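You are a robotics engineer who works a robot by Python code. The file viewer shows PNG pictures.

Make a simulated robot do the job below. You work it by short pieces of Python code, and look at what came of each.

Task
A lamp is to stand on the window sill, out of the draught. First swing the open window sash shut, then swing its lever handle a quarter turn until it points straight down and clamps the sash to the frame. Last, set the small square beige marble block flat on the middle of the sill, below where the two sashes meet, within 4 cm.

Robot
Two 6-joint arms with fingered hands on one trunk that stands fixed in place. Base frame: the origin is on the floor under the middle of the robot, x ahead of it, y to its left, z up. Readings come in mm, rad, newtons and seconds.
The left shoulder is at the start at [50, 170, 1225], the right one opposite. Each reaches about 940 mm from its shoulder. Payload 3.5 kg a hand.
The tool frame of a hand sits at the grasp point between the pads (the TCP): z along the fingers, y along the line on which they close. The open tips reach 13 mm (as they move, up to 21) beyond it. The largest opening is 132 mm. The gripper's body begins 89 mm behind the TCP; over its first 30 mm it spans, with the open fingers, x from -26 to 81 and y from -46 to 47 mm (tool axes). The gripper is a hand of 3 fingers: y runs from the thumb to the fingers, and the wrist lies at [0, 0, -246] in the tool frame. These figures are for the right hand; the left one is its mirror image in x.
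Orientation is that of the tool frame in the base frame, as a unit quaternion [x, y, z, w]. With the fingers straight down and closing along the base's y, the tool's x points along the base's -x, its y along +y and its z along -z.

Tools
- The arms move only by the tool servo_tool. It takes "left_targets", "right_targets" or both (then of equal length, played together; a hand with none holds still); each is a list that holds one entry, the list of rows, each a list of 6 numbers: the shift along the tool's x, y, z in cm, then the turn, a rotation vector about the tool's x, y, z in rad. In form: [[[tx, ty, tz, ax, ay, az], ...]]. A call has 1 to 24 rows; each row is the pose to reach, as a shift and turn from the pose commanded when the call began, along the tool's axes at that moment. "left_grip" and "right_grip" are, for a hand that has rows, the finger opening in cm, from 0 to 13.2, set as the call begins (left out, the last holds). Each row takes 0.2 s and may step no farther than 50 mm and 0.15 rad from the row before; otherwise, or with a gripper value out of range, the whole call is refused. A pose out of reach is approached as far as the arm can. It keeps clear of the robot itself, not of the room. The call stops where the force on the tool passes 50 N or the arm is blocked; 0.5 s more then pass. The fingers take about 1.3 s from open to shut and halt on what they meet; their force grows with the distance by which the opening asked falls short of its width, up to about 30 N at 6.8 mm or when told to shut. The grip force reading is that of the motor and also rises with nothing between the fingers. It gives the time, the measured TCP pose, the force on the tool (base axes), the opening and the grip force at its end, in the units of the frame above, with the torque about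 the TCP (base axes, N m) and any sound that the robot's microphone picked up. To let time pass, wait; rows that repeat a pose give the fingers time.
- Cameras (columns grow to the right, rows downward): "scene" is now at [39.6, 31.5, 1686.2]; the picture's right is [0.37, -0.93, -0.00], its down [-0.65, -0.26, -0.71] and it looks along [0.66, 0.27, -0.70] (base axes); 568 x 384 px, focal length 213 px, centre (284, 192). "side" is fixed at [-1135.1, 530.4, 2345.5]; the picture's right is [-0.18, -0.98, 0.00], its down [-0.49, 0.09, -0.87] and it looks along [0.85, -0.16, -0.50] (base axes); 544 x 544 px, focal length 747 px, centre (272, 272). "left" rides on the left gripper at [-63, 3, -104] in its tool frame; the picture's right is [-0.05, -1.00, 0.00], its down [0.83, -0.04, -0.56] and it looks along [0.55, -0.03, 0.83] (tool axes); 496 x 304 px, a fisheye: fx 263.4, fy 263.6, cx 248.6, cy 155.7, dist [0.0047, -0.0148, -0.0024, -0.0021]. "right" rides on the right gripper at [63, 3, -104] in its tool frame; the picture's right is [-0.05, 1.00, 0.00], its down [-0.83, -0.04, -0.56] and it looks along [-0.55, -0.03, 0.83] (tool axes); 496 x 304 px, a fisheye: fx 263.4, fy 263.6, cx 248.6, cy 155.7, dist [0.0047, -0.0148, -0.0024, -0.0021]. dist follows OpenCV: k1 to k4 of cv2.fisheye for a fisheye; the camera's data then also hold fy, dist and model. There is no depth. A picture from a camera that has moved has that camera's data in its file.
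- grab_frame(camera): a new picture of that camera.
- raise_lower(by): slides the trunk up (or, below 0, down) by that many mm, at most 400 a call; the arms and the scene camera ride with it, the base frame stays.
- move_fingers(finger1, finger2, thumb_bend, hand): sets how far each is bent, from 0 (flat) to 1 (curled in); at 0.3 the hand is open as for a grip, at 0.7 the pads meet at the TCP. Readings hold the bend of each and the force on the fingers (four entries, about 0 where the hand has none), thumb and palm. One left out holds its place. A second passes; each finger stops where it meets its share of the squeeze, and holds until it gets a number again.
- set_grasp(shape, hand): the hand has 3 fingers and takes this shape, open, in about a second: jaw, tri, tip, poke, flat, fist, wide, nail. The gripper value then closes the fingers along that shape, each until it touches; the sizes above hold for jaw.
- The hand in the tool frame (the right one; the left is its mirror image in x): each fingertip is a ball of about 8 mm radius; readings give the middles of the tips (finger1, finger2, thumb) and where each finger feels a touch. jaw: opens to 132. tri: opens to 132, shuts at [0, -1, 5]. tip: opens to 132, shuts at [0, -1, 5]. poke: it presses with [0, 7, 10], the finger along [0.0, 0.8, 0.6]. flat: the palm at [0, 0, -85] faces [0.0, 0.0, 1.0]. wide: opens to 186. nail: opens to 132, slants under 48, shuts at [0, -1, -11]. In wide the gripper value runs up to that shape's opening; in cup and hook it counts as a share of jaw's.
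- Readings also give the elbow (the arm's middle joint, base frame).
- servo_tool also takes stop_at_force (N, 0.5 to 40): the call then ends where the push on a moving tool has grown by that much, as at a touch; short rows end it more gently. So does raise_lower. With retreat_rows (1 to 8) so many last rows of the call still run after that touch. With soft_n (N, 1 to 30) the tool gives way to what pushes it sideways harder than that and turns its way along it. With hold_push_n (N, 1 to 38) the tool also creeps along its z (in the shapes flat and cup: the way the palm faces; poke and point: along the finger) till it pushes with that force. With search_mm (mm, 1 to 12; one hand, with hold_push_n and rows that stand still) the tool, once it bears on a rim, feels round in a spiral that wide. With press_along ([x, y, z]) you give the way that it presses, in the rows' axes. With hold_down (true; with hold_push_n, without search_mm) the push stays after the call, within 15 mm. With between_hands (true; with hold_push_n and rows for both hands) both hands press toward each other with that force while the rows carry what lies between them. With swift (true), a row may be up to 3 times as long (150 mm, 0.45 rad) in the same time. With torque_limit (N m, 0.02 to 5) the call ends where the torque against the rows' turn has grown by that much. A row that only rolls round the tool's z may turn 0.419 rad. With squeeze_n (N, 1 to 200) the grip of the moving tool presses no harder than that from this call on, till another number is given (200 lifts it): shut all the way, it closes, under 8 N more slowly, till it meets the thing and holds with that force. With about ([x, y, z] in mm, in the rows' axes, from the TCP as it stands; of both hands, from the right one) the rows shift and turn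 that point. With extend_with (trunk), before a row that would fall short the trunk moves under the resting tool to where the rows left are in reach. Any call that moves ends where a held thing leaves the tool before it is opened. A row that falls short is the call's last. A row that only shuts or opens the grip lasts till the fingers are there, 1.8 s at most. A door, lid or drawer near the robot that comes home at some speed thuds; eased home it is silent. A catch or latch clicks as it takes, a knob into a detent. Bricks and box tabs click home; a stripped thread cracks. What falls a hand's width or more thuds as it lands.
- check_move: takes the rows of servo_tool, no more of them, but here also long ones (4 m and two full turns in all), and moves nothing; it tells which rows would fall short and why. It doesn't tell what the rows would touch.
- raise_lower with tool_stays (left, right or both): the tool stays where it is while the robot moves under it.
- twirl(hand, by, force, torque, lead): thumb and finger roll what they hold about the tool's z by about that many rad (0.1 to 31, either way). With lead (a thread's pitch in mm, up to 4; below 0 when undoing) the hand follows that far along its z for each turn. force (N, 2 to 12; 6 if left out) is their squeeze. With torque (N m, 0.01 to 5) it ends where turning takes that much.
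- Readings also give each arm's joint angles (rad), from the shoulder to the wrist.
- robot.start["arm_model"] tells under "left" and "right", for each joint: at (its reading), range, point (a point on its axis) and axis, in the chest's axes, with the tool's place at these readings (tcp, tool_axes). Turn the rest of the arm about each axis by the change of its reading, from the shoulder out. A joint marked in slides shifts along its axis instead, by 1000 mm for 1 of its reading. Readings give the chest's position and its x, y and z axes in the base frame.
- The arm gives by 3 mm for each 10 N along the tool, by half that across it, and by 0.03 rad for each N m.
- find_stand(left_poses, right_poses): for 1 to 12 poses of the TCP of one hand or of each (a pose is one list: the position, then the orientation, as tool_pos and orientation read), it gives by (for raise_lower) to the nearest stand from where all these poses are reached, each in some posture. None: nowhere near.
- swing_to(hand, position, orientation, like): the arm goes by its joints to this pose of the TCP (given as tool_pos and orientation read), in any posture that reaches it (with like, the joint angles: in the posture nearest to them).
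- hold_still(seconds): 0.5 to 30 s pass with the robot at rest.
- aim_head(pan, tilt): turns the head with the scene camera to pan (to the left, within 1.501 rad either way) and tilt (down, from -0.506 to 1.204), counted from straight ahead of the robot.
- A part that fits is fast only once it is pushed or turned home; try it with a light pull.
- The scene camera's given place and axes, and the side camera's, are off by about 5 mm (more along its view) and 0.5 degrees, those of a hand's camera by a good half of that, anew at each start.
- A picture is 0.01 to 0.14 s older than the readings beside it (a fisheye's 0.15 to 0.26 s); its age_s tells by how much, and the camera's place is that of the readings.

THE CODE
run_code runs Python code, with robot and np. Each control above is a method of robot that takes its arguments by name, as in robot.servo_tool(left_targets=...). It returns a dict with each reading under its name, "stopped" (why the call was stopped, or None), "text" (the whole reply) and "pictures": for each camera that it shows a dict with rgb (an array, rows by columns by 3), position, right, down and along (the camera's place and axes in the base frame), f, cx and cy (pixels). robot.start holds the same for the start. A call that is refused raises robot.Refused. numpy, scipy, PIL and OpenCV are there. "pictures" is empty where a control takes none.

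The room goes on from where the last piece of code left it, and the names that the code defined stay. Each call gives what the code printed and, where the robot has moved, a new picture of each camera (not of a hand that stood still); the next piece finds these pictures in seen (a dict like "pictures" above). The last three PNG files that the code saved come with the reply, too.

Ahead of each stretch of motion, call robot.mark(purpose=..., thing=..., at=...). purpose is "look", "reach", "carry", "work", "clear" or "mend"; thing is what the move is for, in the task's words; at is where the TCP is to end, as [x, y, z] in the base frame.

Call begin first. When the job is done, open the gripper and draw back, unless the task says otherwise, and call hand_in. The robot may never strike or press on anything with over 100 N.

Request:
begin()

```text
The code runs in /workdir/runs/start0.
time: 0.0
left_tool_pos: [563.5, 170.2, 1217.2]
left_orientation: [0.0, 1.0, 0.001, 0.0]
left_wrist_force: [-0.3, -0.3, -0.2]
left_moment: [-0.04, -0.02, -0.03]
left_width: 132.0
left_grasp_force: 0.1
left_shape: jaw
left_bend: [0.3, 0.3, 0.3]
left_finger forces: [0.1, 0.0, 0.0, 0.0, 0.1, 0.1]
left_fingertips: [[-12.2, 74.5, 5.3], [12.0, 73.7, 4.9], [-0.1, -75.0, 4.1]]
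left_joint angles: [-0.002, 2.009, 0.0, 0.145, -0.003, -2.009, 1.571]
left_elbow: [472.5, 169.4, 1423.9]
right_tool_pos: [562.5, -169.8, 1219.0]
right_orientation: [0.0, 1.0, -0.001, -0.001]
right_wrist_force: [-1.0, 0.5, 0.3]
right_moment: [0.01, -0.02, 0.0]
right_width: 131.9
right_grasp_force: 0.1
right_shape: jaw
right_bend: [0.3, 0.3, 0.3]
right_finger forces: [0.0, 0.1, 0.0, 0.0, 0.0, 0.0]
right_fingertips: [[12.1, 73.8, 5.2], [-12.1, 73.6, 4.8], [0.6, -74.6, 3.6]]
right_joint angles: [0.0, 2.011, 0.0, 0.145, 0.0, -2.011, -1.571]
right_elbow: [471.4, -168.7, 1423.8]
trunk travel left (down, up): [-710.0, 0.0]
chest position: [0.7, -0.7, 1223.6]
chest axes: [[1.0, 0.0, -0.0009], [0.0, 1.0, 0.0], [0.0009, 0.0, 1.0]]
head pan, tilt: [0.384, 0.78]
at 0 s; pictures: scene, right, left, side
```

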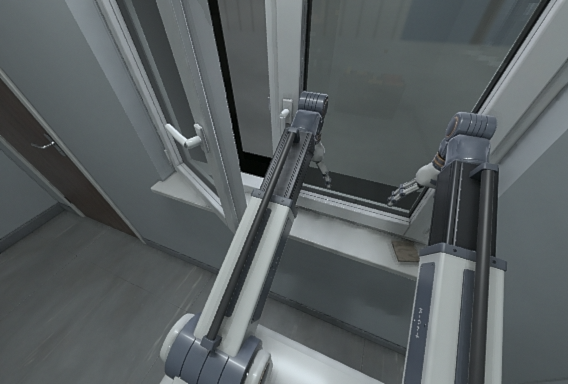

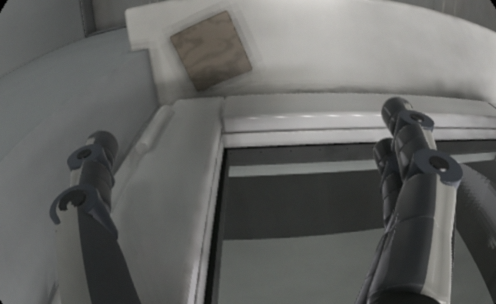

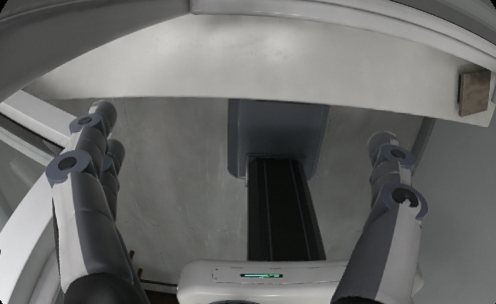

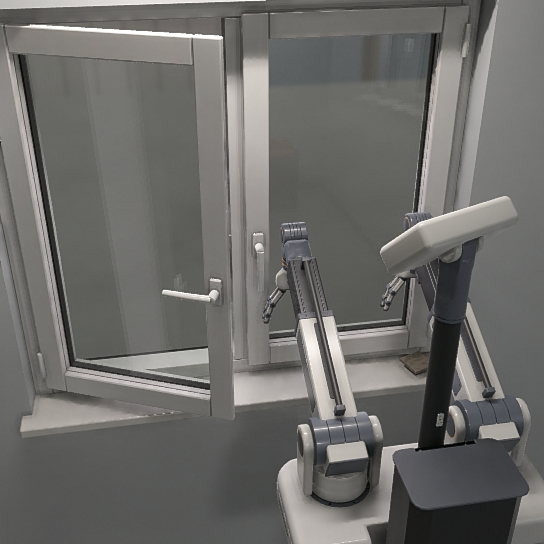

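```python
from PIL import Image
import json
print(robot.start.keys())
P=robot.start['pictures']
for k,v in P.items():
    print(k,{a:(b if a!='rgb' else b.shape) for a,b in v.items()})
print(robot.start['arm_model'])
def up(img,name,box=None,s=3):
    im=Image.fromarray(np.asarray(img).astype(np.uint8))
    if box: im=im.crop(box)
    im=im.resize((int(im.width*s),int(im.height*s)),Image.BICUBIC); im.save(name)
up(P['scene']['rgb'],'scene.png',s=3)
up(P['side']['rgb'],'side.png',s=2.5)
print(robot.start.get('text'))
```

```text
dict_keys(['stopped', 'text', 'time', 'left_tool_pos', 'left_orientation', 'left_wrist_force', 'left_moment', 'left_width', 'left_grasp_force', 'left_shape', 'left_bend', 'left_finger forces', 'left_fingertips', 'left_joint angles', 'left_elbow', 'right_tool_pos', 'right_orientation', 'right_wrist_force', 'right_moment', 'right_width', 'right_grasp_force', 'right_shape', 'right_bend', 'right_finger forces', 'right_fingertips', 'right_joint angles', 'right_elbow', 'trunk travel left (down, up)', 'chest position', 'chest axes', 'head pan, tilt', 'pictures', 'arm_model'])
scene {'position': array([  39.6,   31.5, 1686.2]), 'right': array([ 3.744e-01, -9.273e-01, -3.000e-04]), 'down': array([-0.6529, -0.2633, -0.7102]), 'along': array([ 0.6584,  0.2661, -0.704 ]), 'f': 212.9, 'cx': 284.0, 'cy': 192.0, 'age_s': 0.034, 'rgb': (384, 568, 3)}
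right {'position': array([ 500.2, -167.4, 1321.6]), 'right': array([ 0.0512,  0.9986, -0.0011]), 'down': array([ 0.8304, -0.042 ,  0.5556]), 'along': array([ 0.5548, -0.0294, -0.8315]), 'f': 263.4, 'cx': 248.6, 'cy': 155.7, 'fy': 263.6, 'dist': array([ 0.0047, -0.0148, -0.0024, -0.0021]), 'model': 'fisheye', 'age_s': 0.22, 'rgb': (304, 496, 3)}
left {'position': array([ 627.2,  173.1, 1322.6]), 'right': array([ 0.0515, -0.9986, -0.0028]), 'down': array([-0.8306, -0.0444,  0.5552]), 'along': array([-0.5546, -0.0263, -0.8318]), 'f': 263.4, 'cx': 248.6, 'cy': 155.7, 'fy': 263.6, 'dist': array([ 0.0047, -0.0148, -0.0024, -0.0021]), 'model': 'fisheye', 'age_s': 0.252, 'rgb': (304, 496, 3)}
side {'position': array([-1135.1,   530.4,  2345.5]), 'right': array([-0.1806, -0.9836,  0.    ]), 'down': array([-0.4906,  0.0901, -0.8667]), 'along': array([ 0.8525, -0.1566, -0.4988]), 'f': 747.3, 'cx': 272.0, 'cy': 272.0, 'age_s': 0.044, 'rgb': (544, 544, 3)}
{'left': {'at': [-0.00105, 2.00957, 0.0, 0.14486, -0.00262, -2.00887, 1.5708], 'range': [[-1.8675, 1.8675], [0.66323, 2.40855], [0.0, 0.0], [0.0, 0.27925], [-2.86234, 2.86234], [-2.00713, 2.00713], [-3.00197, 3.00197]], 'point': [[49.0, 170.0, -129.2], [48.8, 170.0, 0.8], [320.3, 169.7, 128.5], [469.4, 169.5, 198.7], [469.4, 169.5, 198.7], [559.9, 169.4, 241.3], [560.0, 169.6, 176.3]], 'axis': [[-0.0009, 0.0, 1.0], [-0.0011, -1.0, 0.0], [0.0, 0.0, 0.0], [0.9048, -0.001, 0.4258], [-0.9048, 0.001, -0.4258], [0.0, -1.0, -0.0024], [-0.0018, -0.0024, 1.0]], 'slides': [False, False, False, True, False, False, False], 'tcp': [560.4, 170.0, -5.1], 'tool_axes': [[-1.0, 0.0, -0.0018], [0.0, 1.0, 0.0024], [0.0018, 0.0024, -1.0]]}, 'right': {'at': [0.0, 2.01132, 0.0, 0.14539, 0.0, -2.0101, -1.5708], 'range': [[-1.8675, 1.8675], [0.66323, 2.40855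], [0.0, 0.0], [0.0, 0.27925], [-2.86234, 2.86234], [-2.00713, 2.00713], [-3.00197, 3.00197]], 'point': [[49.0, -170.0, -129.2], [48.8, -170.0, 0.8], [320.1, -170.0, 129.0], [469.7, -170.0, 199.6], [469.7, -170.0, 199.6], [560.1, -170.0, 242.4], [560.2, -170.0, 177.4]], 'axis': [[0.0009, 0.0, -1.0], [0.0, -1.0, 0.0], [0.0, 0.0, 0.0], [0.9042, 0.0, 0.4272], [0.9042, 0.0, 0.4272], [-0.0001, -1.0, 0.0], [0.0021, 0.0, -1.0]], 'slides': [False, False, False, True, False, False, False], 'tcp': [560.6, -170.0, -4.0], 'tool_axes': [[-1.0, 0.0001, -0.0021], [0.0001, 1.0, 0.0], [0.0021, 0.0, -1.0]]}}
time: 0.0
left_tool_pos: [563.5, 170.2, 1217.2]
left_orientation: [0.0, 1.0, 0.001, 0.0]
left_wrist_force: [-0.3, -0.3, -0.2]
left_moment: [-0.04, -0.02, -0.03]
left_width: 132.0
left_grasp_force: 0.1
left_shape: jaw
left_bend: [0.3, 0.3, 0.3]
left_finger forces: [0.1, 0.0, 0.0, 0.0, 0.1, 0.1]
left_fingertips: [[-12.2, 74.5, 5.3], [12.0, 73.7, 4.9], [-0.1, -75.0, 4.1]]
left_joint angles: [-0.002, 2.009, 0.0, 0.145, -0.003, -2.009, 1.571]
left_elbow: [472.5, 169.4, 1423.9]
right_tool_pos: [562.5, -169.8, 1219.0]
right_orientation: [0.0, 1.0, -0.001, -0.001]
right_wrist_force: [-1.0, 0.5, 0.3]
right_moment: [0.01, -0.02, 0.0]
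right_width: 131.9
right_grasp_force: 0.1
right_shape: jaw
right_bend: [0.3, 0.3, 0.3]
right_finger forces: [0.0, 0.1, 0.0, 0.0, 0.0, 0.0]
right_fingertips: [[12.1, 73.8, 5.2], [-12.1, 73.6, 4.8], [0.6, -74.6, 3.6]]
right_joint angles: [0.0, 2.011, 0.0, 0.145, 0.0, -2.011, -1.571]
right_elbow: [471.4, -168.7, 1423.8]
trunk travel left (down, up): [-710.0, 0.0]
chest position: [0.7, -0.7, 1223.6]
chest axes: [[1.0, 0.0, -0.0009], [0.0, 1.0, 0.0], [0.0009, 0.0, 1.0]]
head pan, tilt: [0.384, 0.78]
at 0 s; pictures: scene.png, side.png
```

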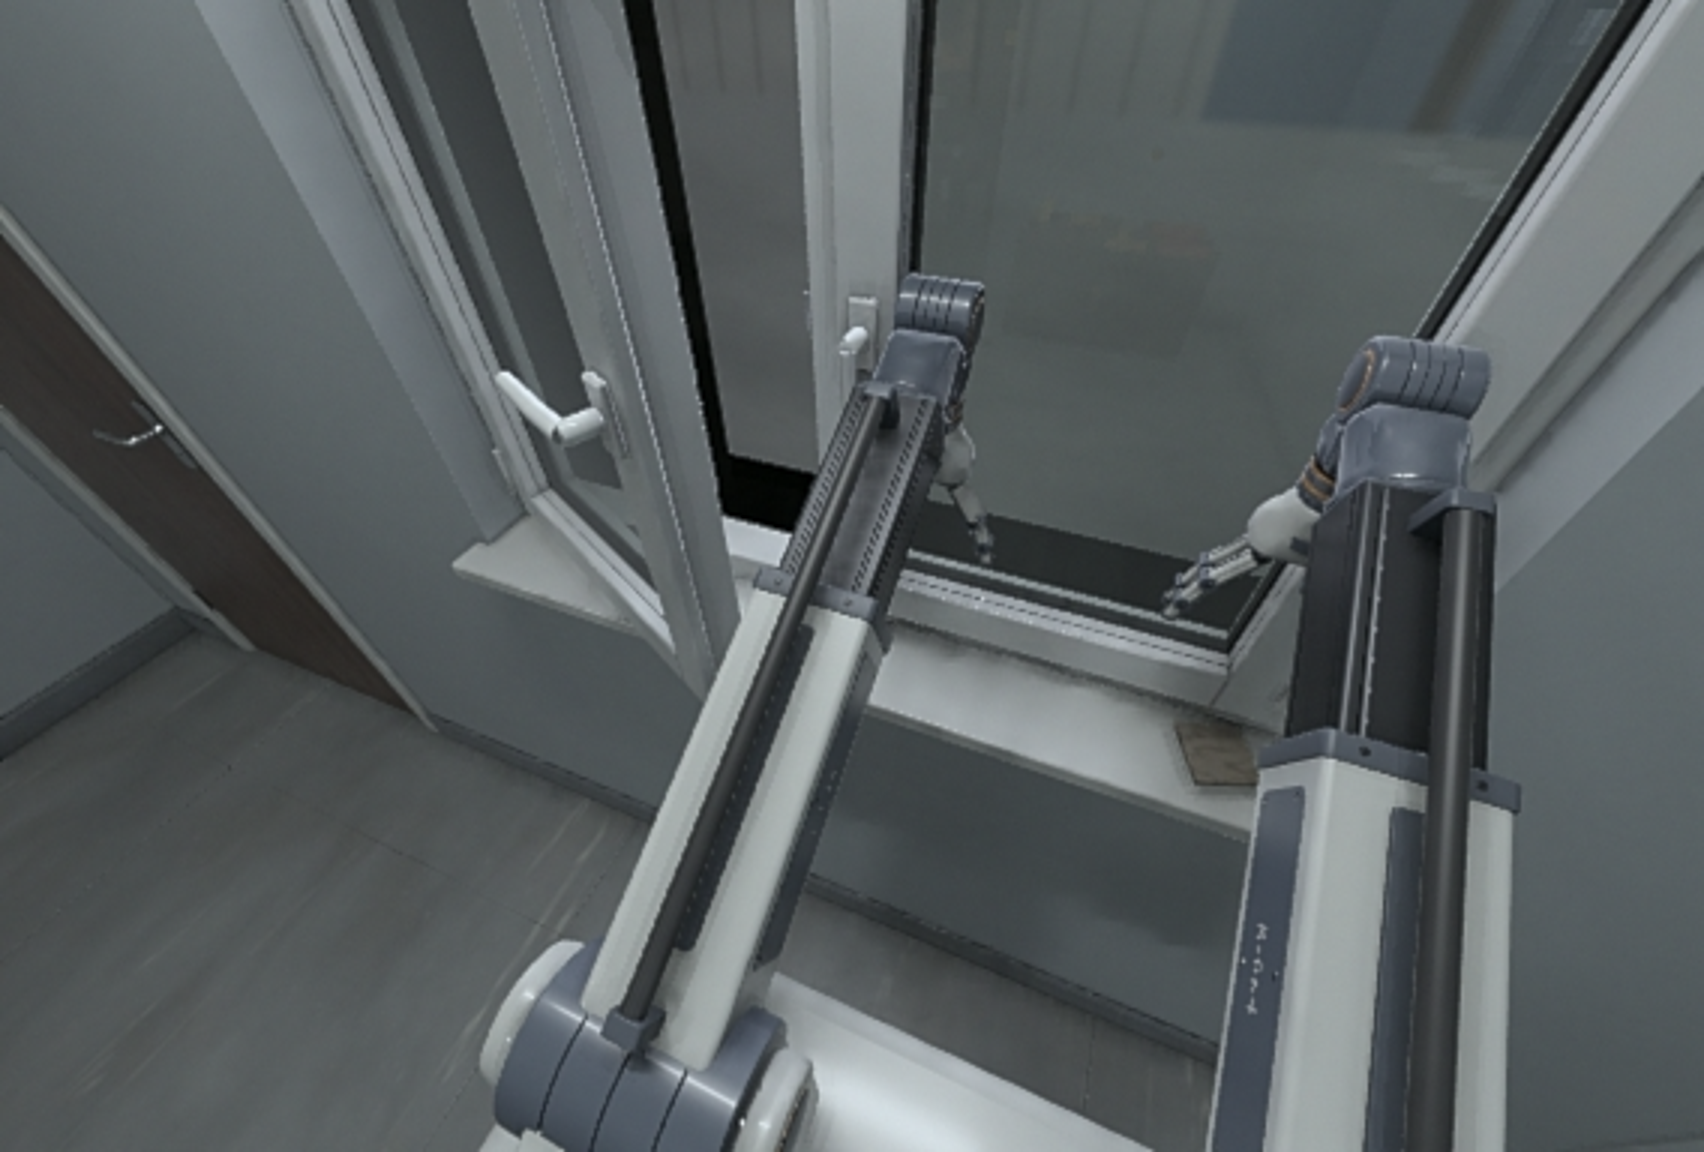

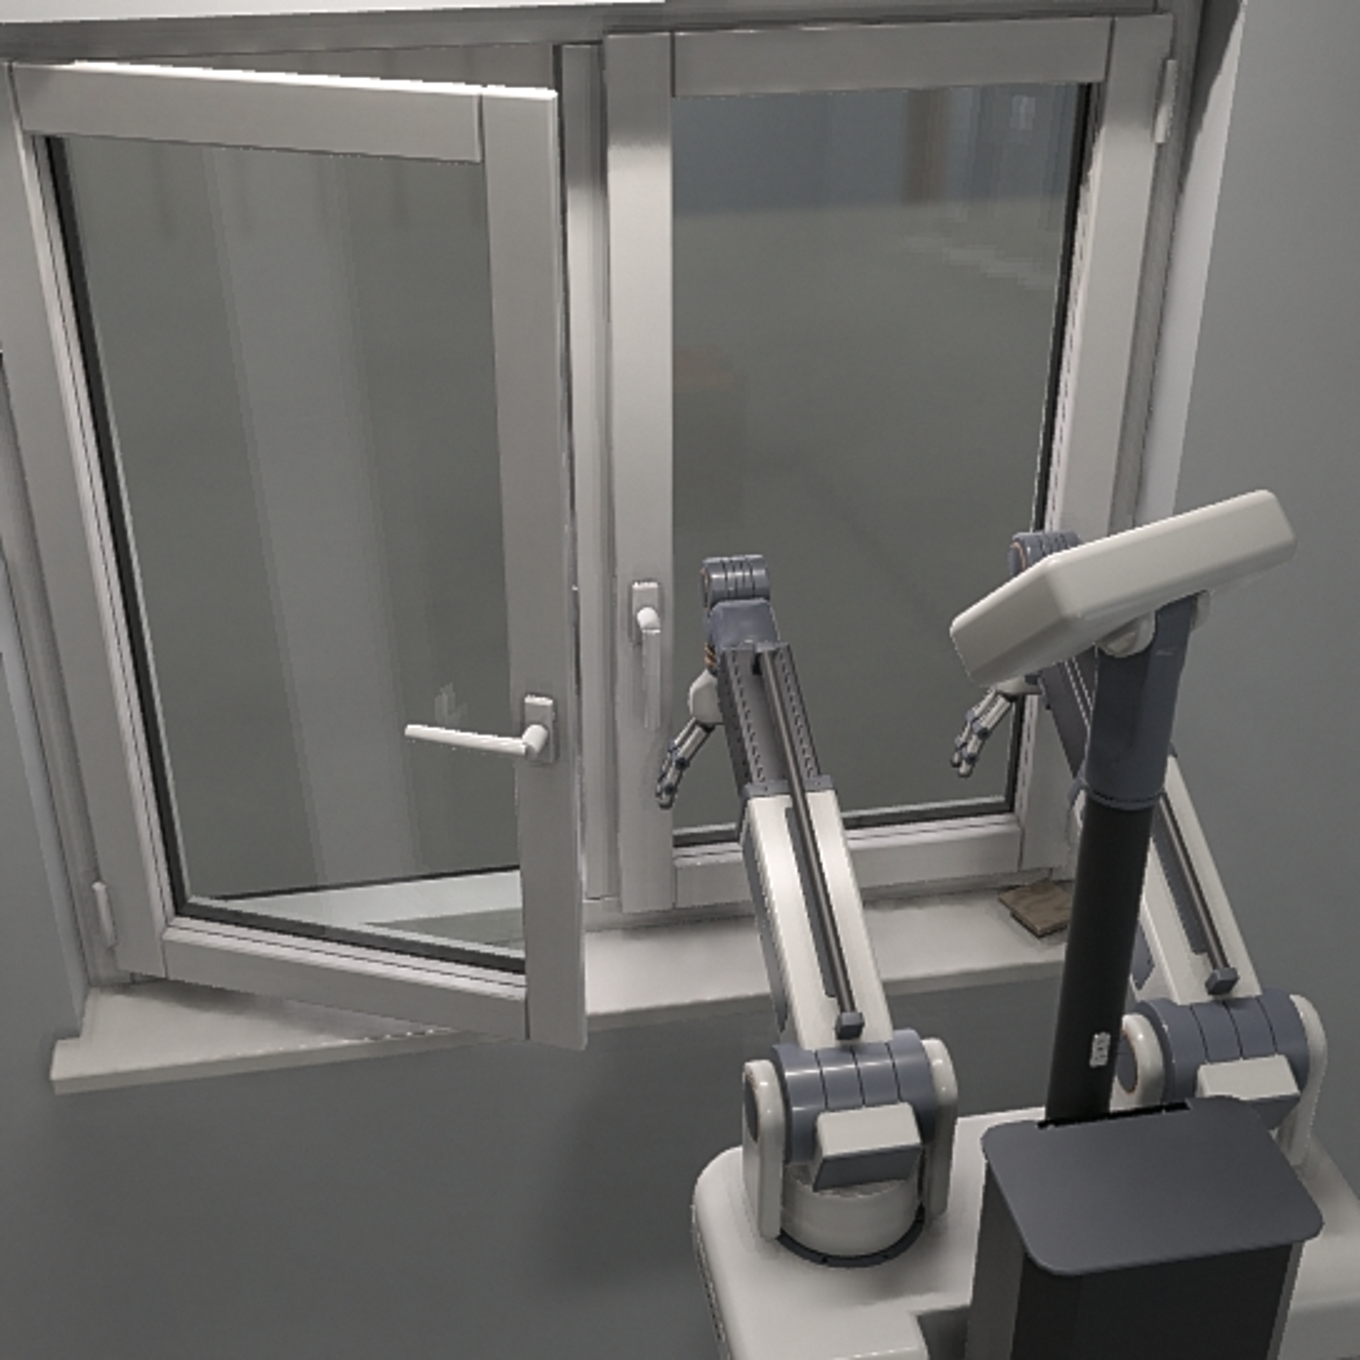

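```python
from PIL import ImageDraw
import cv2
from scipy.spatial.transform import Rotation as R
def ray(c,u,v):
    if c.get('model')=='fisheye':
        K=np.array([[c['f'],0,c['cx']],[0,c['fy'],c['cy']],[0,0,1]])
        x,y=cv2.fisheye.undistortPoints(np.array([[[u,v]]],float),K,np.array(c['dist'],float)).ravel()
    else:
        x=(u-c['cx'])/c['f']; y=(v-c['cy'])/c['f']
    d=np.array(c['along'])+x*np.array(c['right'])+y*np.array(c['down'])
    return np.array(c['position'],float),d/np.linalg.norm(d)
def proj(c,p):
    d=np.array(p,float)-c['position']
    x,y,z=d@c['right'],d@c['down'],d@c['along']
    if c.get('model')=='fisheye':
        r=np.hypot(x,y); th=np.arctan2(r,z); k=c['dist']
        td=th*(1+k[0]*th**2+k[1]*th**4+k[2]*th**6+k[3]*th**8)
        return np.array([c['cx']+c['f']*td*x/r,c['cy']+c['fy']*td*y/r])
    return np.array([c['cx']+c['f']*x/z,c['cy']+c['f']*y/z])
def tri(*obs):
    A=np.zeros((3,3));b=np.zeros(3);rs=[]
    for c,u,v in obs:
        o,d=ray(c,u,v);M=np.eye(3)-np.outer(d,d);A+=M;b+=M@o;rs.append((o,M))
    p=np.linalg.solve(A,b)
    return p.round(1),[round(float(np.linalg.norm(M@(p-o))),1) for o,M in rs]
def hit(c,u,v,ax,val):
    o,d=ray(c,u,v);return (o+d*(val-o[ax])/d[ax]).round(1)
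def zoom(c,box,s,name=None,pts=(),step=10,gain=1.0):
    a=np.clip(np.asarray(c['rgb']).astype(float)*gain,0,255).astype(np.uint8)
    im=Image.fromarray(a).crop(box); im=im.resize((im.width*s,im.height*s),Image.BICUBIC)
    d=ImageDraw.Draw(im)
    for u in range((box[0]//step+1)*step,box[2],step):
        x=(u-box[0]+.5)*s; d.line([x,0,x,8],fill=(255,255,0)); d.text((x+2,8),str(u),fill=(255,255,0))
    for v in range((box[1]//step+1)*step,box[3],step):
        y=(v-box[1]+.5)*s; d.line([0,y,8,y],fill=(255,255,0)); d.text((10,y-4),str(v),fill=(255,255,0))
    for p in pts:
        u,v=proj(c,p) if len(p)==3 else p
        x=(u-box[0]+.5)*s;y=(v-box[1]+.5)*s; d.ellipse([x-3,y-3,x+3,y+3],outline=(255,0,0))
    if name: im.save(name)
    return im
zoom(P['scene'],(140,85,310,245),7,'a.png',gain=1.3)
zoom(P['side'],(150,220,290,430),6,'b.png',gain=1.2)
zoom(P['right'],(110,0,310,160),6,'c.png',gain=1.2)
```

```text
at 0 s; pictures: a.png, b.png, c.png
```

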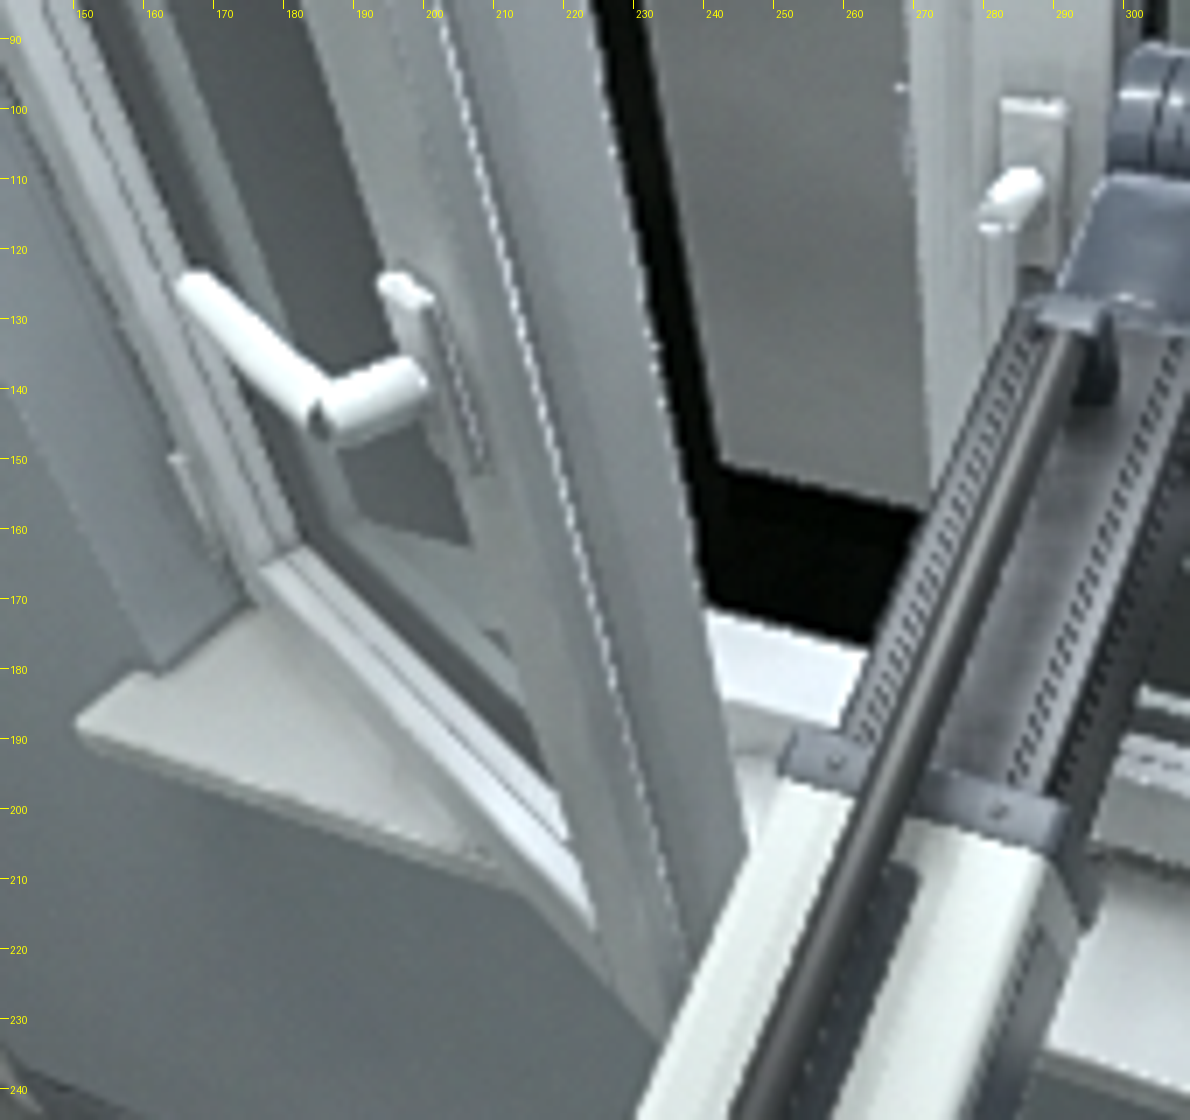

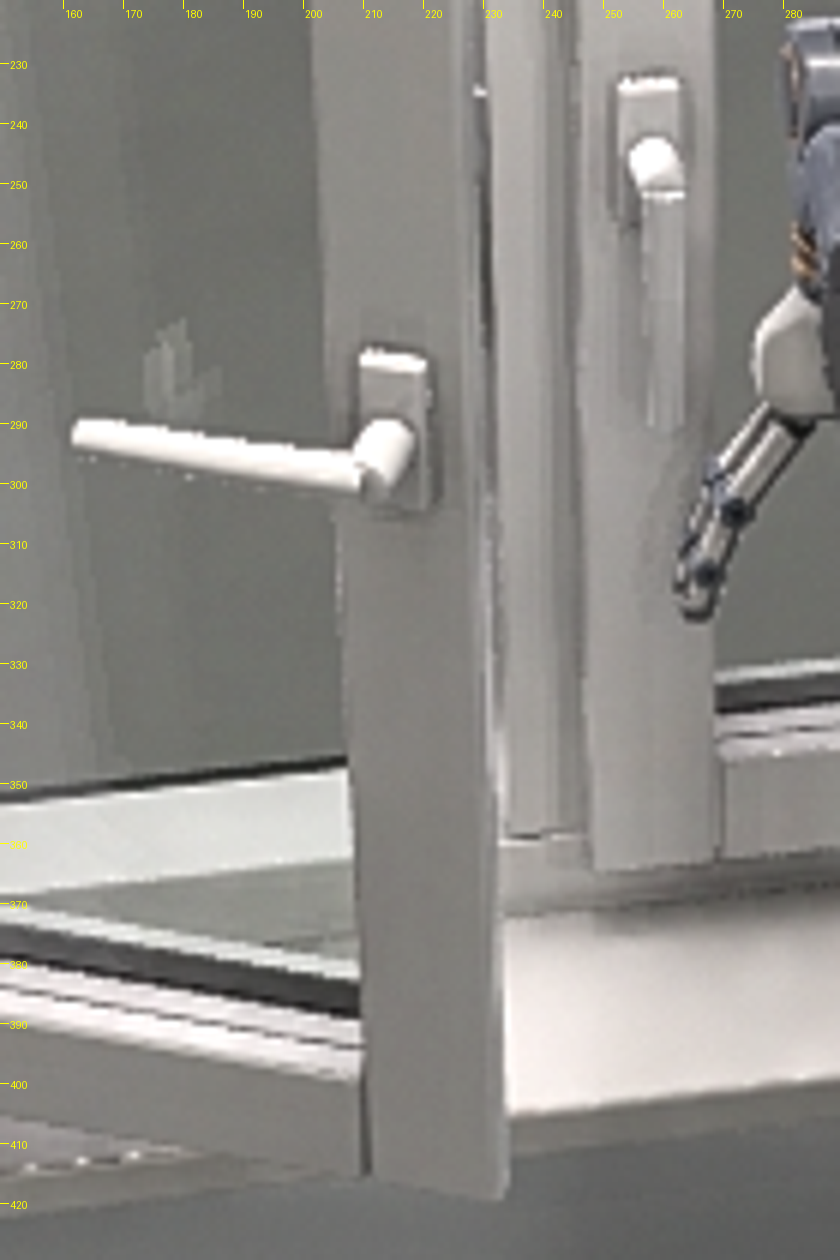

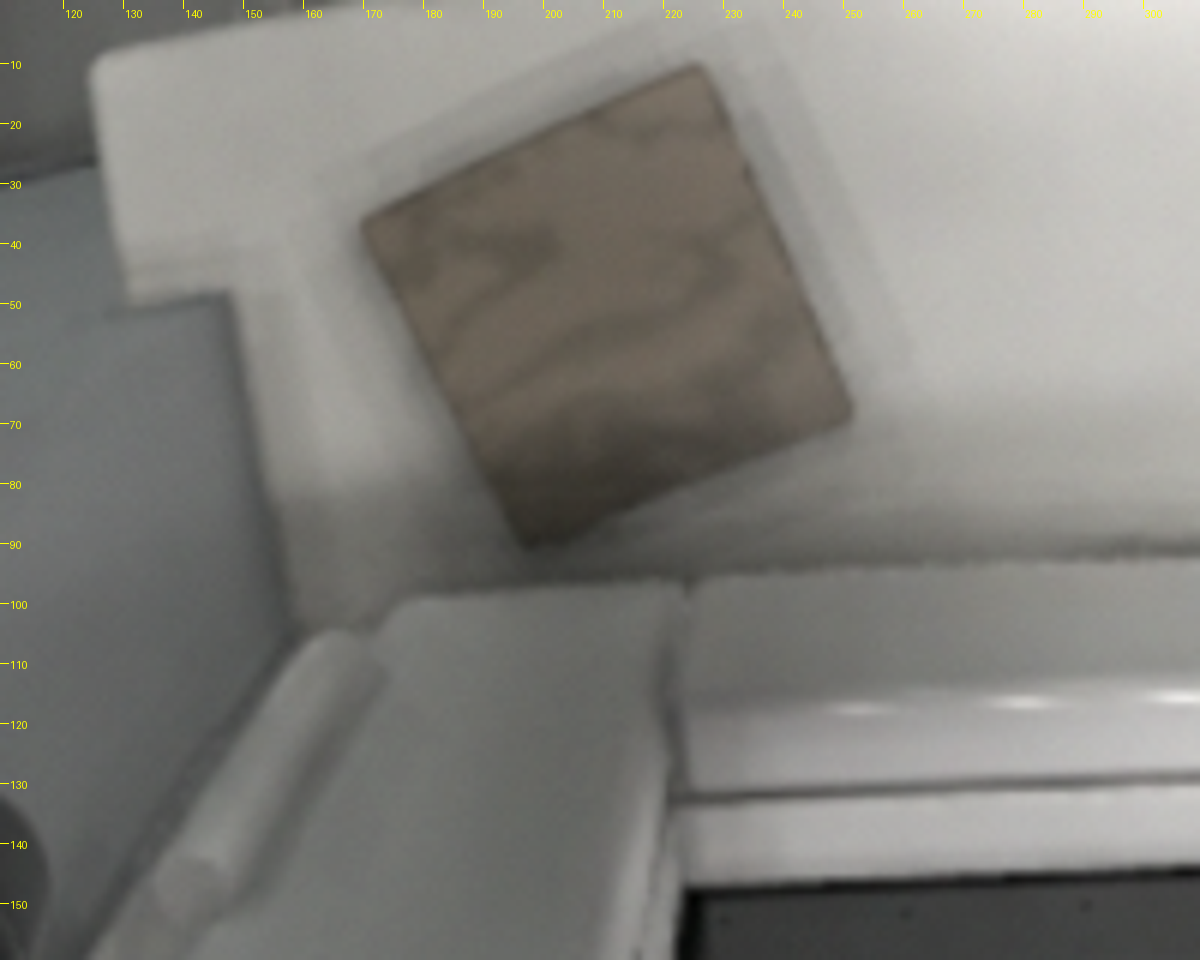

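```python
S,D,Rc,Lc=P['scene'],P['side'],P['right'],P['left']
print('lever tip',tri((S,166.5,125),(D,162,291.5)))
print('lever elbow',tri((S,185.5,143.5),(D,211,298.5)))
print('neck base',tri((S,198.5,138.5),(D,214.5,293)))
print('rose top',tri((S,197.5,125.5),(D,215,279.5)))
print('R rose top',tri((S,287,99.5),(D,257.5,233.5)))
print('R neck base',tri((S,286,111),(D,258,246)))
print('R neck end',tri((S,281.5,117),(D,260,252)))
print('sill left front corner',tri((S,150.5,187.5),(D,20.5,431.5)))
print('hinge top',tri((S,165,150),(D,39.5,354)))
zoom(D,(10,330,130,450),8,'a.png',gain=1.2)
zoom(D,(380,310,460,400),10,'b.png',gain=1.3)
zoom(S,(370,200,440,290),10,'c.png',gain=1.5)
```

```text
lever tip (array([ 407.6,  513.6, 1417.1]), [0.1, 0.1])
lever elbow (array([ 351.1,  402.6, 1419.7]), [0.2, 0.2])
neck base (array([ 382. ,  391.2, 1416.5]), [1.6, 1.6])
rose top (array([ 388.3,  387.8, 1448.7]), [0.7, 0.7])
R rose top (array([ 602.6,  250. , 1450.6]), [0.5, 0.5])
R neck base (array([ 595.1,  250.3, 1419.1]), [2.2, 2.2])
R neck end (array([ 562.6,  250.5, 1416.8]), [0.8, 0.8])
sill left front corner (array([495.4, 921. , 967.4]), [0.6, 0.6])
hinge top (array([ 609.4,  855.4, 1132. ]), [1.2, 1.2])
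at 0 s; pictures: a.png, b.png, c.png
```

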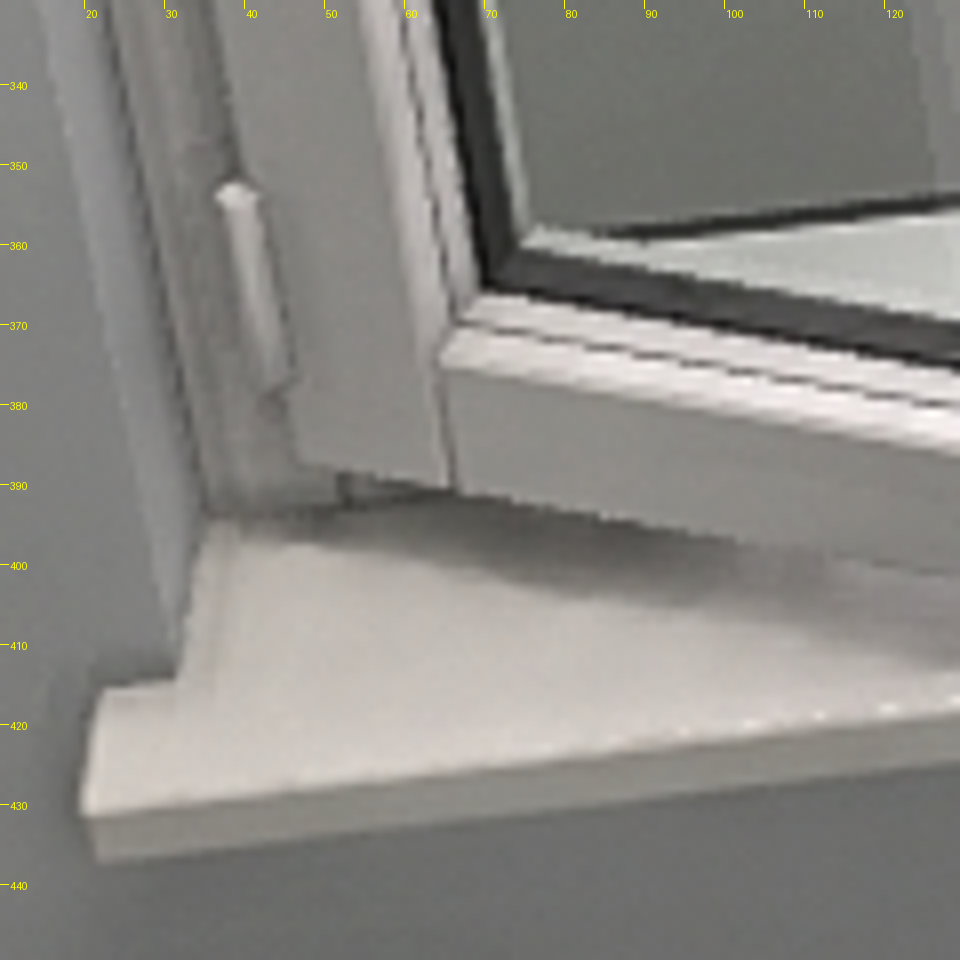

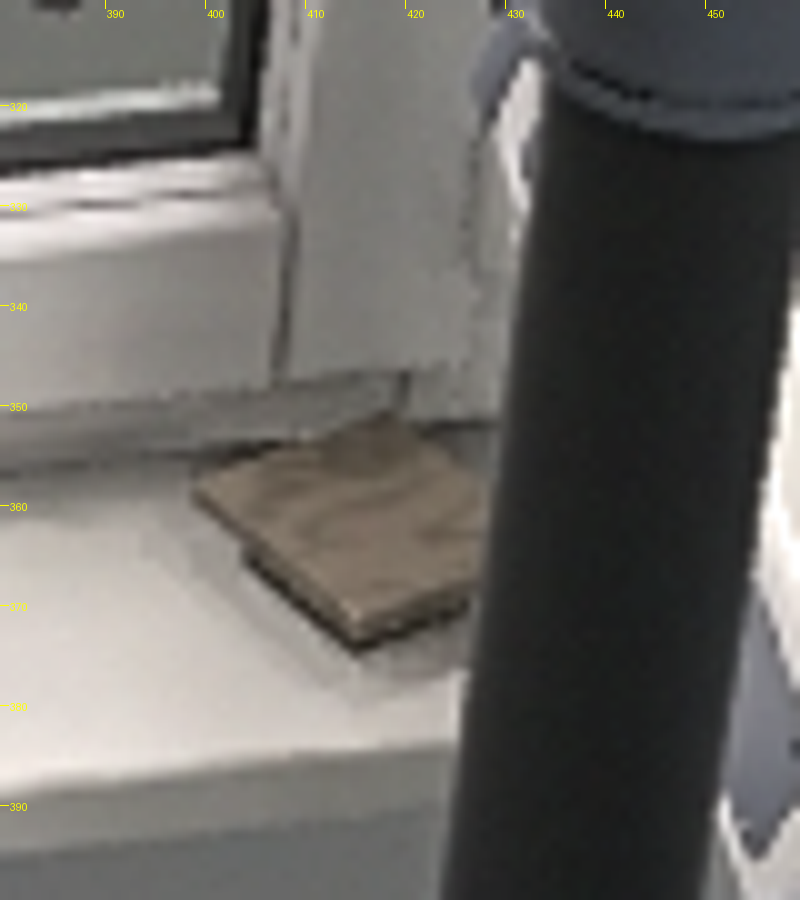

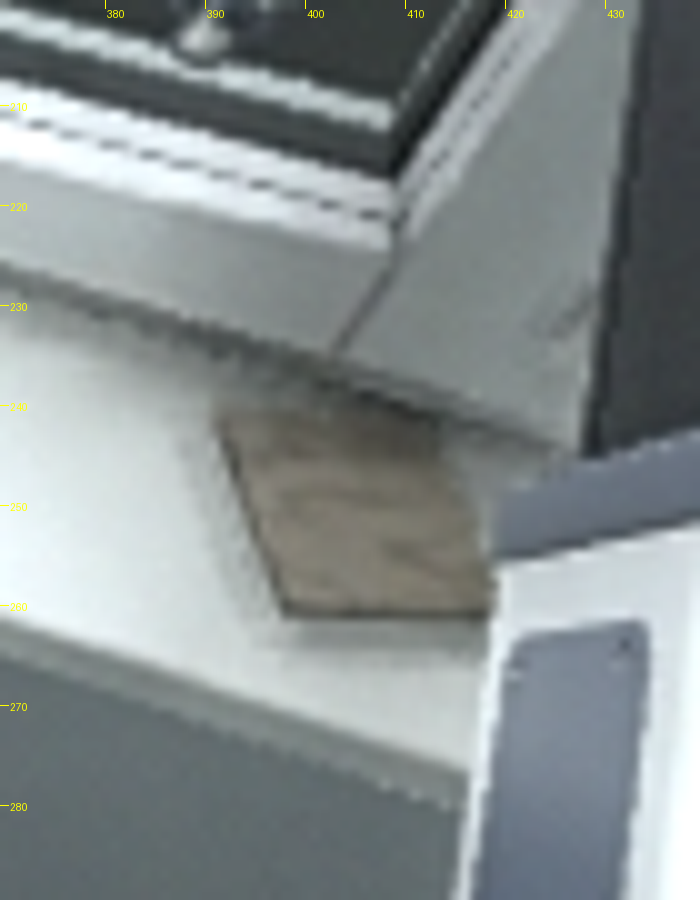

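```python
A=tri((S,391,240.5),(D,398.7,358),(Rc,252,68.5));print('A back-left',A)
B=tri((S,398,260.5),(D,415.3,371),(Rc,226.5,10));print('B front',B)
C=tri((D,418.5,350.8),(Rc,197.5,92));print('C back',C)
for z in (980,985,990):
    print(z,[hit(Rc,u,v,2,z) for u,v in [(252,68.5),(226.5,10),(169.5,36),(197.5,92)]])
print('sill right corner',[hit(Rc,u,v,2,967) for u,v in [(124.5,9),(131,50),(148,48),(158,103)]])
print('sill front side',[hit(D,u,v,2,967) for u,v in [(20,431),(130,417),(235,405),(290,398.7),(380,388),(425,383)]])
print('sill front scene',[hit(S,u,v,2,967) for u,v in [(150.5,187.5),(210,208),(290,234.5),(370,261.5),(415,276.5)]])
print('sill back side',[hit(D,u,v,2,967) for u,v in [(35,394.5),(235,372),(290,366.5),(380,357),(428,352)]])
zoom(Lc,(430,50,496,140),12,'a.png',gain=1.3)
zoom(Lc,(0,0,496,304),3,'b.png',gain=1.2,step=20)
zoom(Rc,(0,0,496,304),3,'c.png',gain=1.2,step=20)
```

```text
A back-left (array([ 583.9, -170.5, 1005.4]), [3.7, 3.5, 2.7])
B front (array([ 509.7, -196. , 1007.2]), [2.4, 2.1, 2.6])
C back (array([ 611.6, -242.6,  999. ]), [2.5, 2.5])
980 [array([ 590.6, -167.9,  980. ]), array([ 510.8, -195.7,  980. ]), array([ 536.6, -272.4,  980. ]), array([ 619. , -244.5,  980. ])]
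985 [array([ 589.2, -167.9,  985. ]), array([ 510.6, -195.2,  985. ]), array([ 536. , -270.9,  985. ]), array([ 617.2, -243.4,  985. ])]
990 [array([ 587.9, -167.9,  990. ]), array([ 510.4, -194.8,  990. ]), array([ 535.5, -269.3,  990. ]), array([ 615.5, -242.3,  990. ])]
sill right corner [array([ 487.6, -337. ,  967. ]), array([ 548.8, -336.9,  967. ]), array([ 550.2, -310.2,  967. ]), array([ 635.1, -310.7,  967. ])]
sill front side [array([497.3, 922.3, 967. ]), array([501. , 629.2, 967. ]), array([499. , 336.5, 967. ]), array([497.9, 178.1, 967. ]), array([497.9, -89.4, 967. ]), array([ 496.3, -226.6,  967. ])]
sill front scene [array([496.3, 922.3, 967. ]), array([494.7, 571.5, 967. ]), array([497.6, 190.9, 967. ]), array([ 498. , -117.9,  967. ]), array([ 498.8, -266.8,  967. ])]
sill back side [array([648.8, 896.3, 967. ]), array([649.3, 315.5, 967. ]), array([646.1, 147.7, 967. ]), array([ 643.1, -135.3,  967. ]), array([ 641.2, -290.5,  967. ])]
at 0 s; pictures: a.png, b.png, c.png
```

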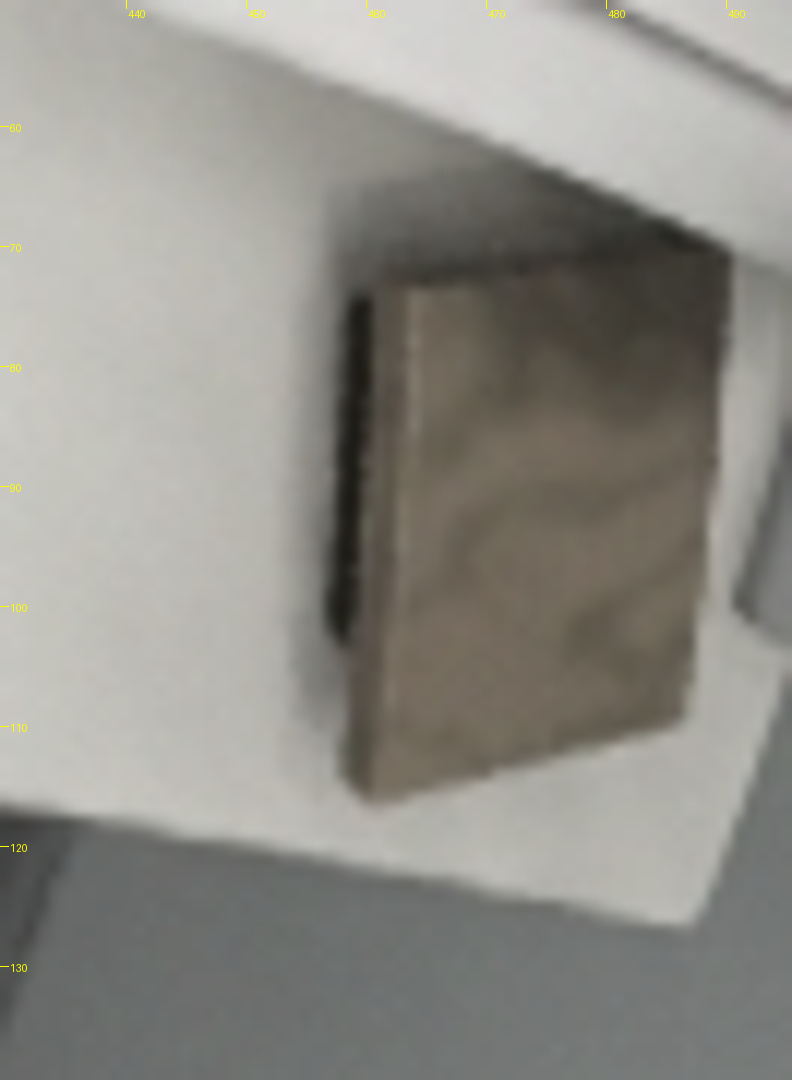

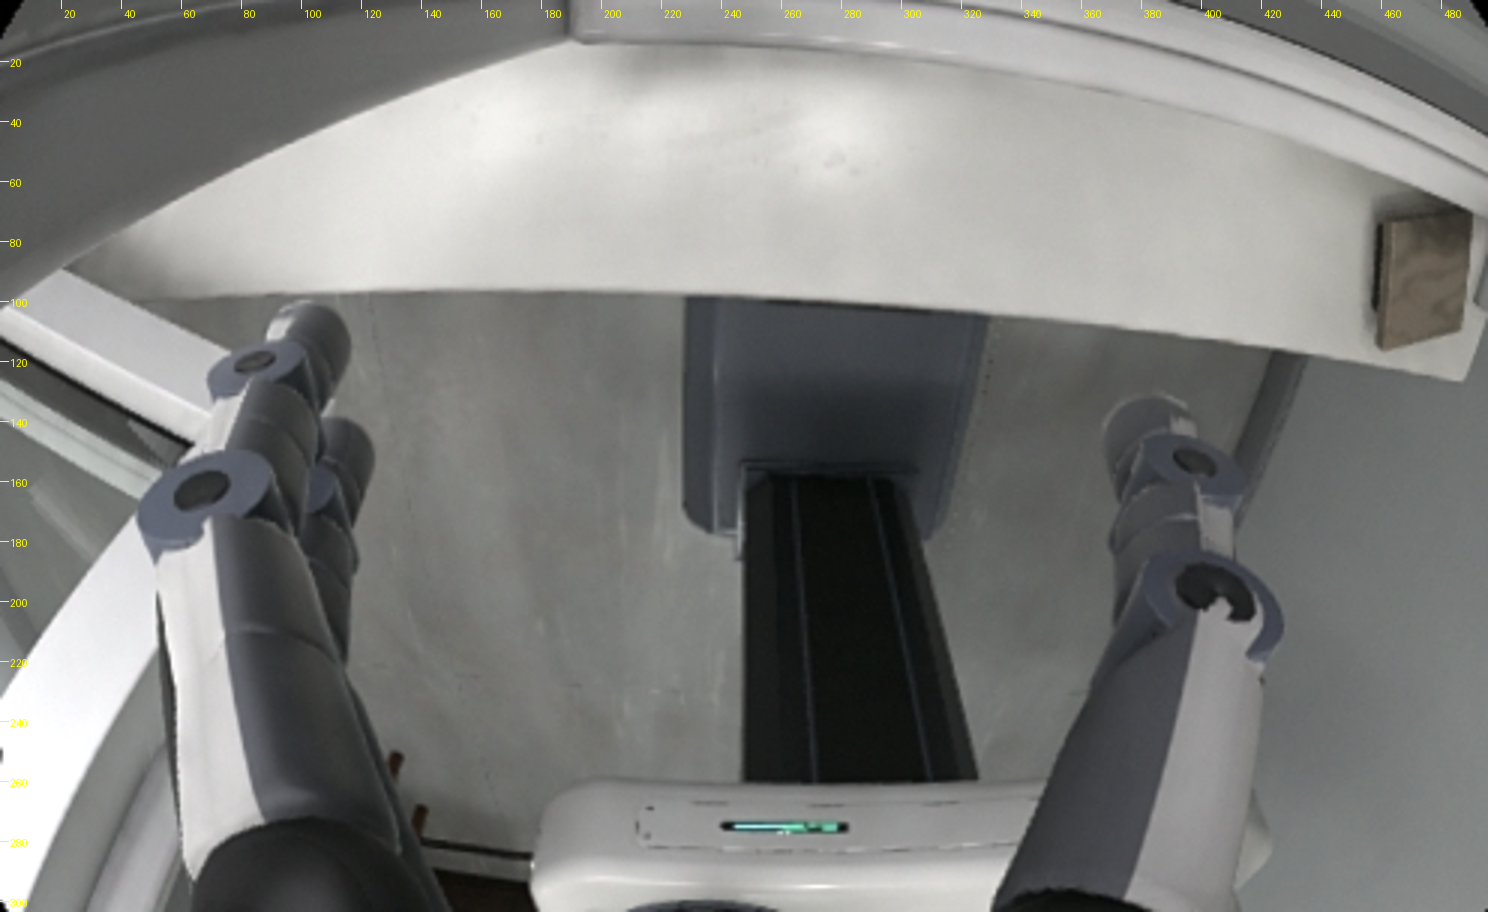

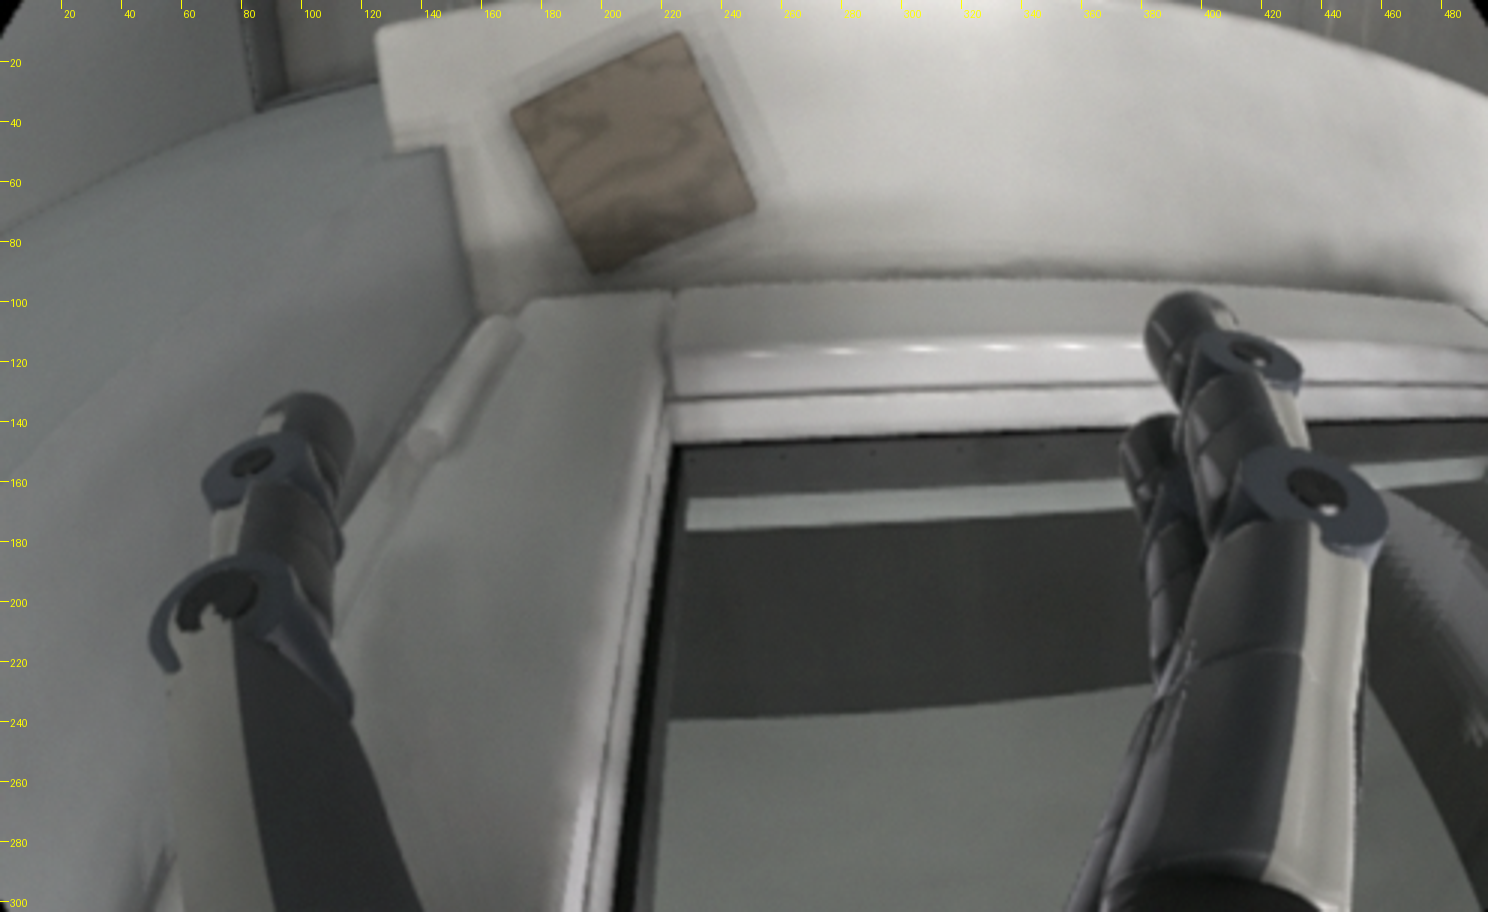

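```python
print('sill corner',tri((Rc,124.5,8.5),(Lc,487.3,126.5)))
print('A',tri((S,391,240.5),(D,398.7,358),(Rc,252,68.5),(Lc,463.5,73.5)), tri((Rc,252,68.5),(Lc,463.5,73.5)))
print('B',tri((S,398,260.5),(D,415.3,371),(Rc,226.5,10),(Lc,460.7,116.5)),tri((Rc,226.5,10),(Lc,460.7,116.5)))
print('Dn',tri((Rc,169.5,36),(Lc,486.5,109.5)))
print('C',tri((Rc,197.5,92),(Lc,490.5,70)))
print('R sash joint bottom', tri((S,403,235),(D,407,347.8),(Rc,224,96)))
print('R sash inner corner', tri((S,408.5,224),(D,408,332)))
print('foot corner', tri((D,415.3,375),(Lc,457,103)), tri((D,403.5,365.5),(Lc,458,74)))
for x in (605,610,615,620):
    print(x,'R sash left bottom corner',hit(D,248.3,364.3,0,x),'right',hit(D,427,345.7,0,x), 'top l', hit(D,243,14,0,x))
# open sash free bottom corner
for z in (1000,1010,1015,1020):
    print(z,'free corner',hit(D,233,419,2,z),'hinge corner',hit(D,47,387.5,2,z),'joint',hit(D,210.5,415.5,2,z),hit(D,66,390.5,2,z))
```

```text
sill corner (array([ 488.5, -338.5,  965.1]), [1.8, 1.8])
A (array([ 586.1, -170.6, 1001.3]), [5.0, 2.7, 2.9, 3.1]) (array([ 585.6, -168. ,  999.5]), [0.2, 0.2])
B (array([ 511.7, -196.3, 1003. ]), [3.6, 2.3, 3.0, 3.2]) (array([ 511. , -194.3, 1000.1]), [0.9, 0.9])
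Dn (array([ 535.2, -267.1,  998.2]), [0.7, 0.7])
C (array([ 610.6, -239.3, 1001.4]), [1.0, 1.0])
R sash joint bottom (array([ 614.6, -206.5, 1017.1]), [4.8, 3.7, 2.8])
R sash inner corner (array([ 662.4, -223.4, 1036.9]), [2.4, 2.4])
foot corner (array([ 526.6, -205.1,  973.7]), [2.7, 2.7]) (array([ 578.6, -186.5,  972.5]), [2.9, 2.9])
605 R sash left bottom corner [ 605.   281.1 1023.8] right [ 605.  -267.9 1019.4] top l [ 605.   277.5 2008. ]
610 R sash left bottom corner [ 610.   280.4 1020. ] right [ 610.  -270.2 1015.5] top l [ 610.   276.8 2007. ]
615 R sash left bottom corner [ 615.   279.7 1016.2] right [ 615.  -272.5 1011.7] top l [ 615.  276. 2006.]
620 R sash left bottom corner [ 620.   278.9 1012.4] right [ 620.  -274.8 1007.9] top l [ 620.   275.3 2005.1]
1000 free corner [ 403.7  354.4 1000. ] hinge corner [ 632.1  856.7 1000. ] joint [ 428.7  412.4 1000. ] [ 608.5  802.8 1000. ]
1010 free corner [ 392.2  355.7 1010. ] hinge corner [ 618.9  854.3 1010. ] joint [ 417.1  413.3 1010. ] [ 595.6  800.8 1010. ]
1015 free corner [ 386.5  356.4 1015. ] hinge corner [ 612.4  853.1 1015. ] joint [ 411.3  413.7 1015. ] [ 589.1  799.8 1015. ]
1020 free corner [ 380.8  357.  1020. ] hinge corner [ 605.8  851.9 1020. ] joint [ 405.5  414.1 1020. ] [ 582.6  798.8 1020. ]
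at 0 s; pictures: none, as the robot has not moved
```

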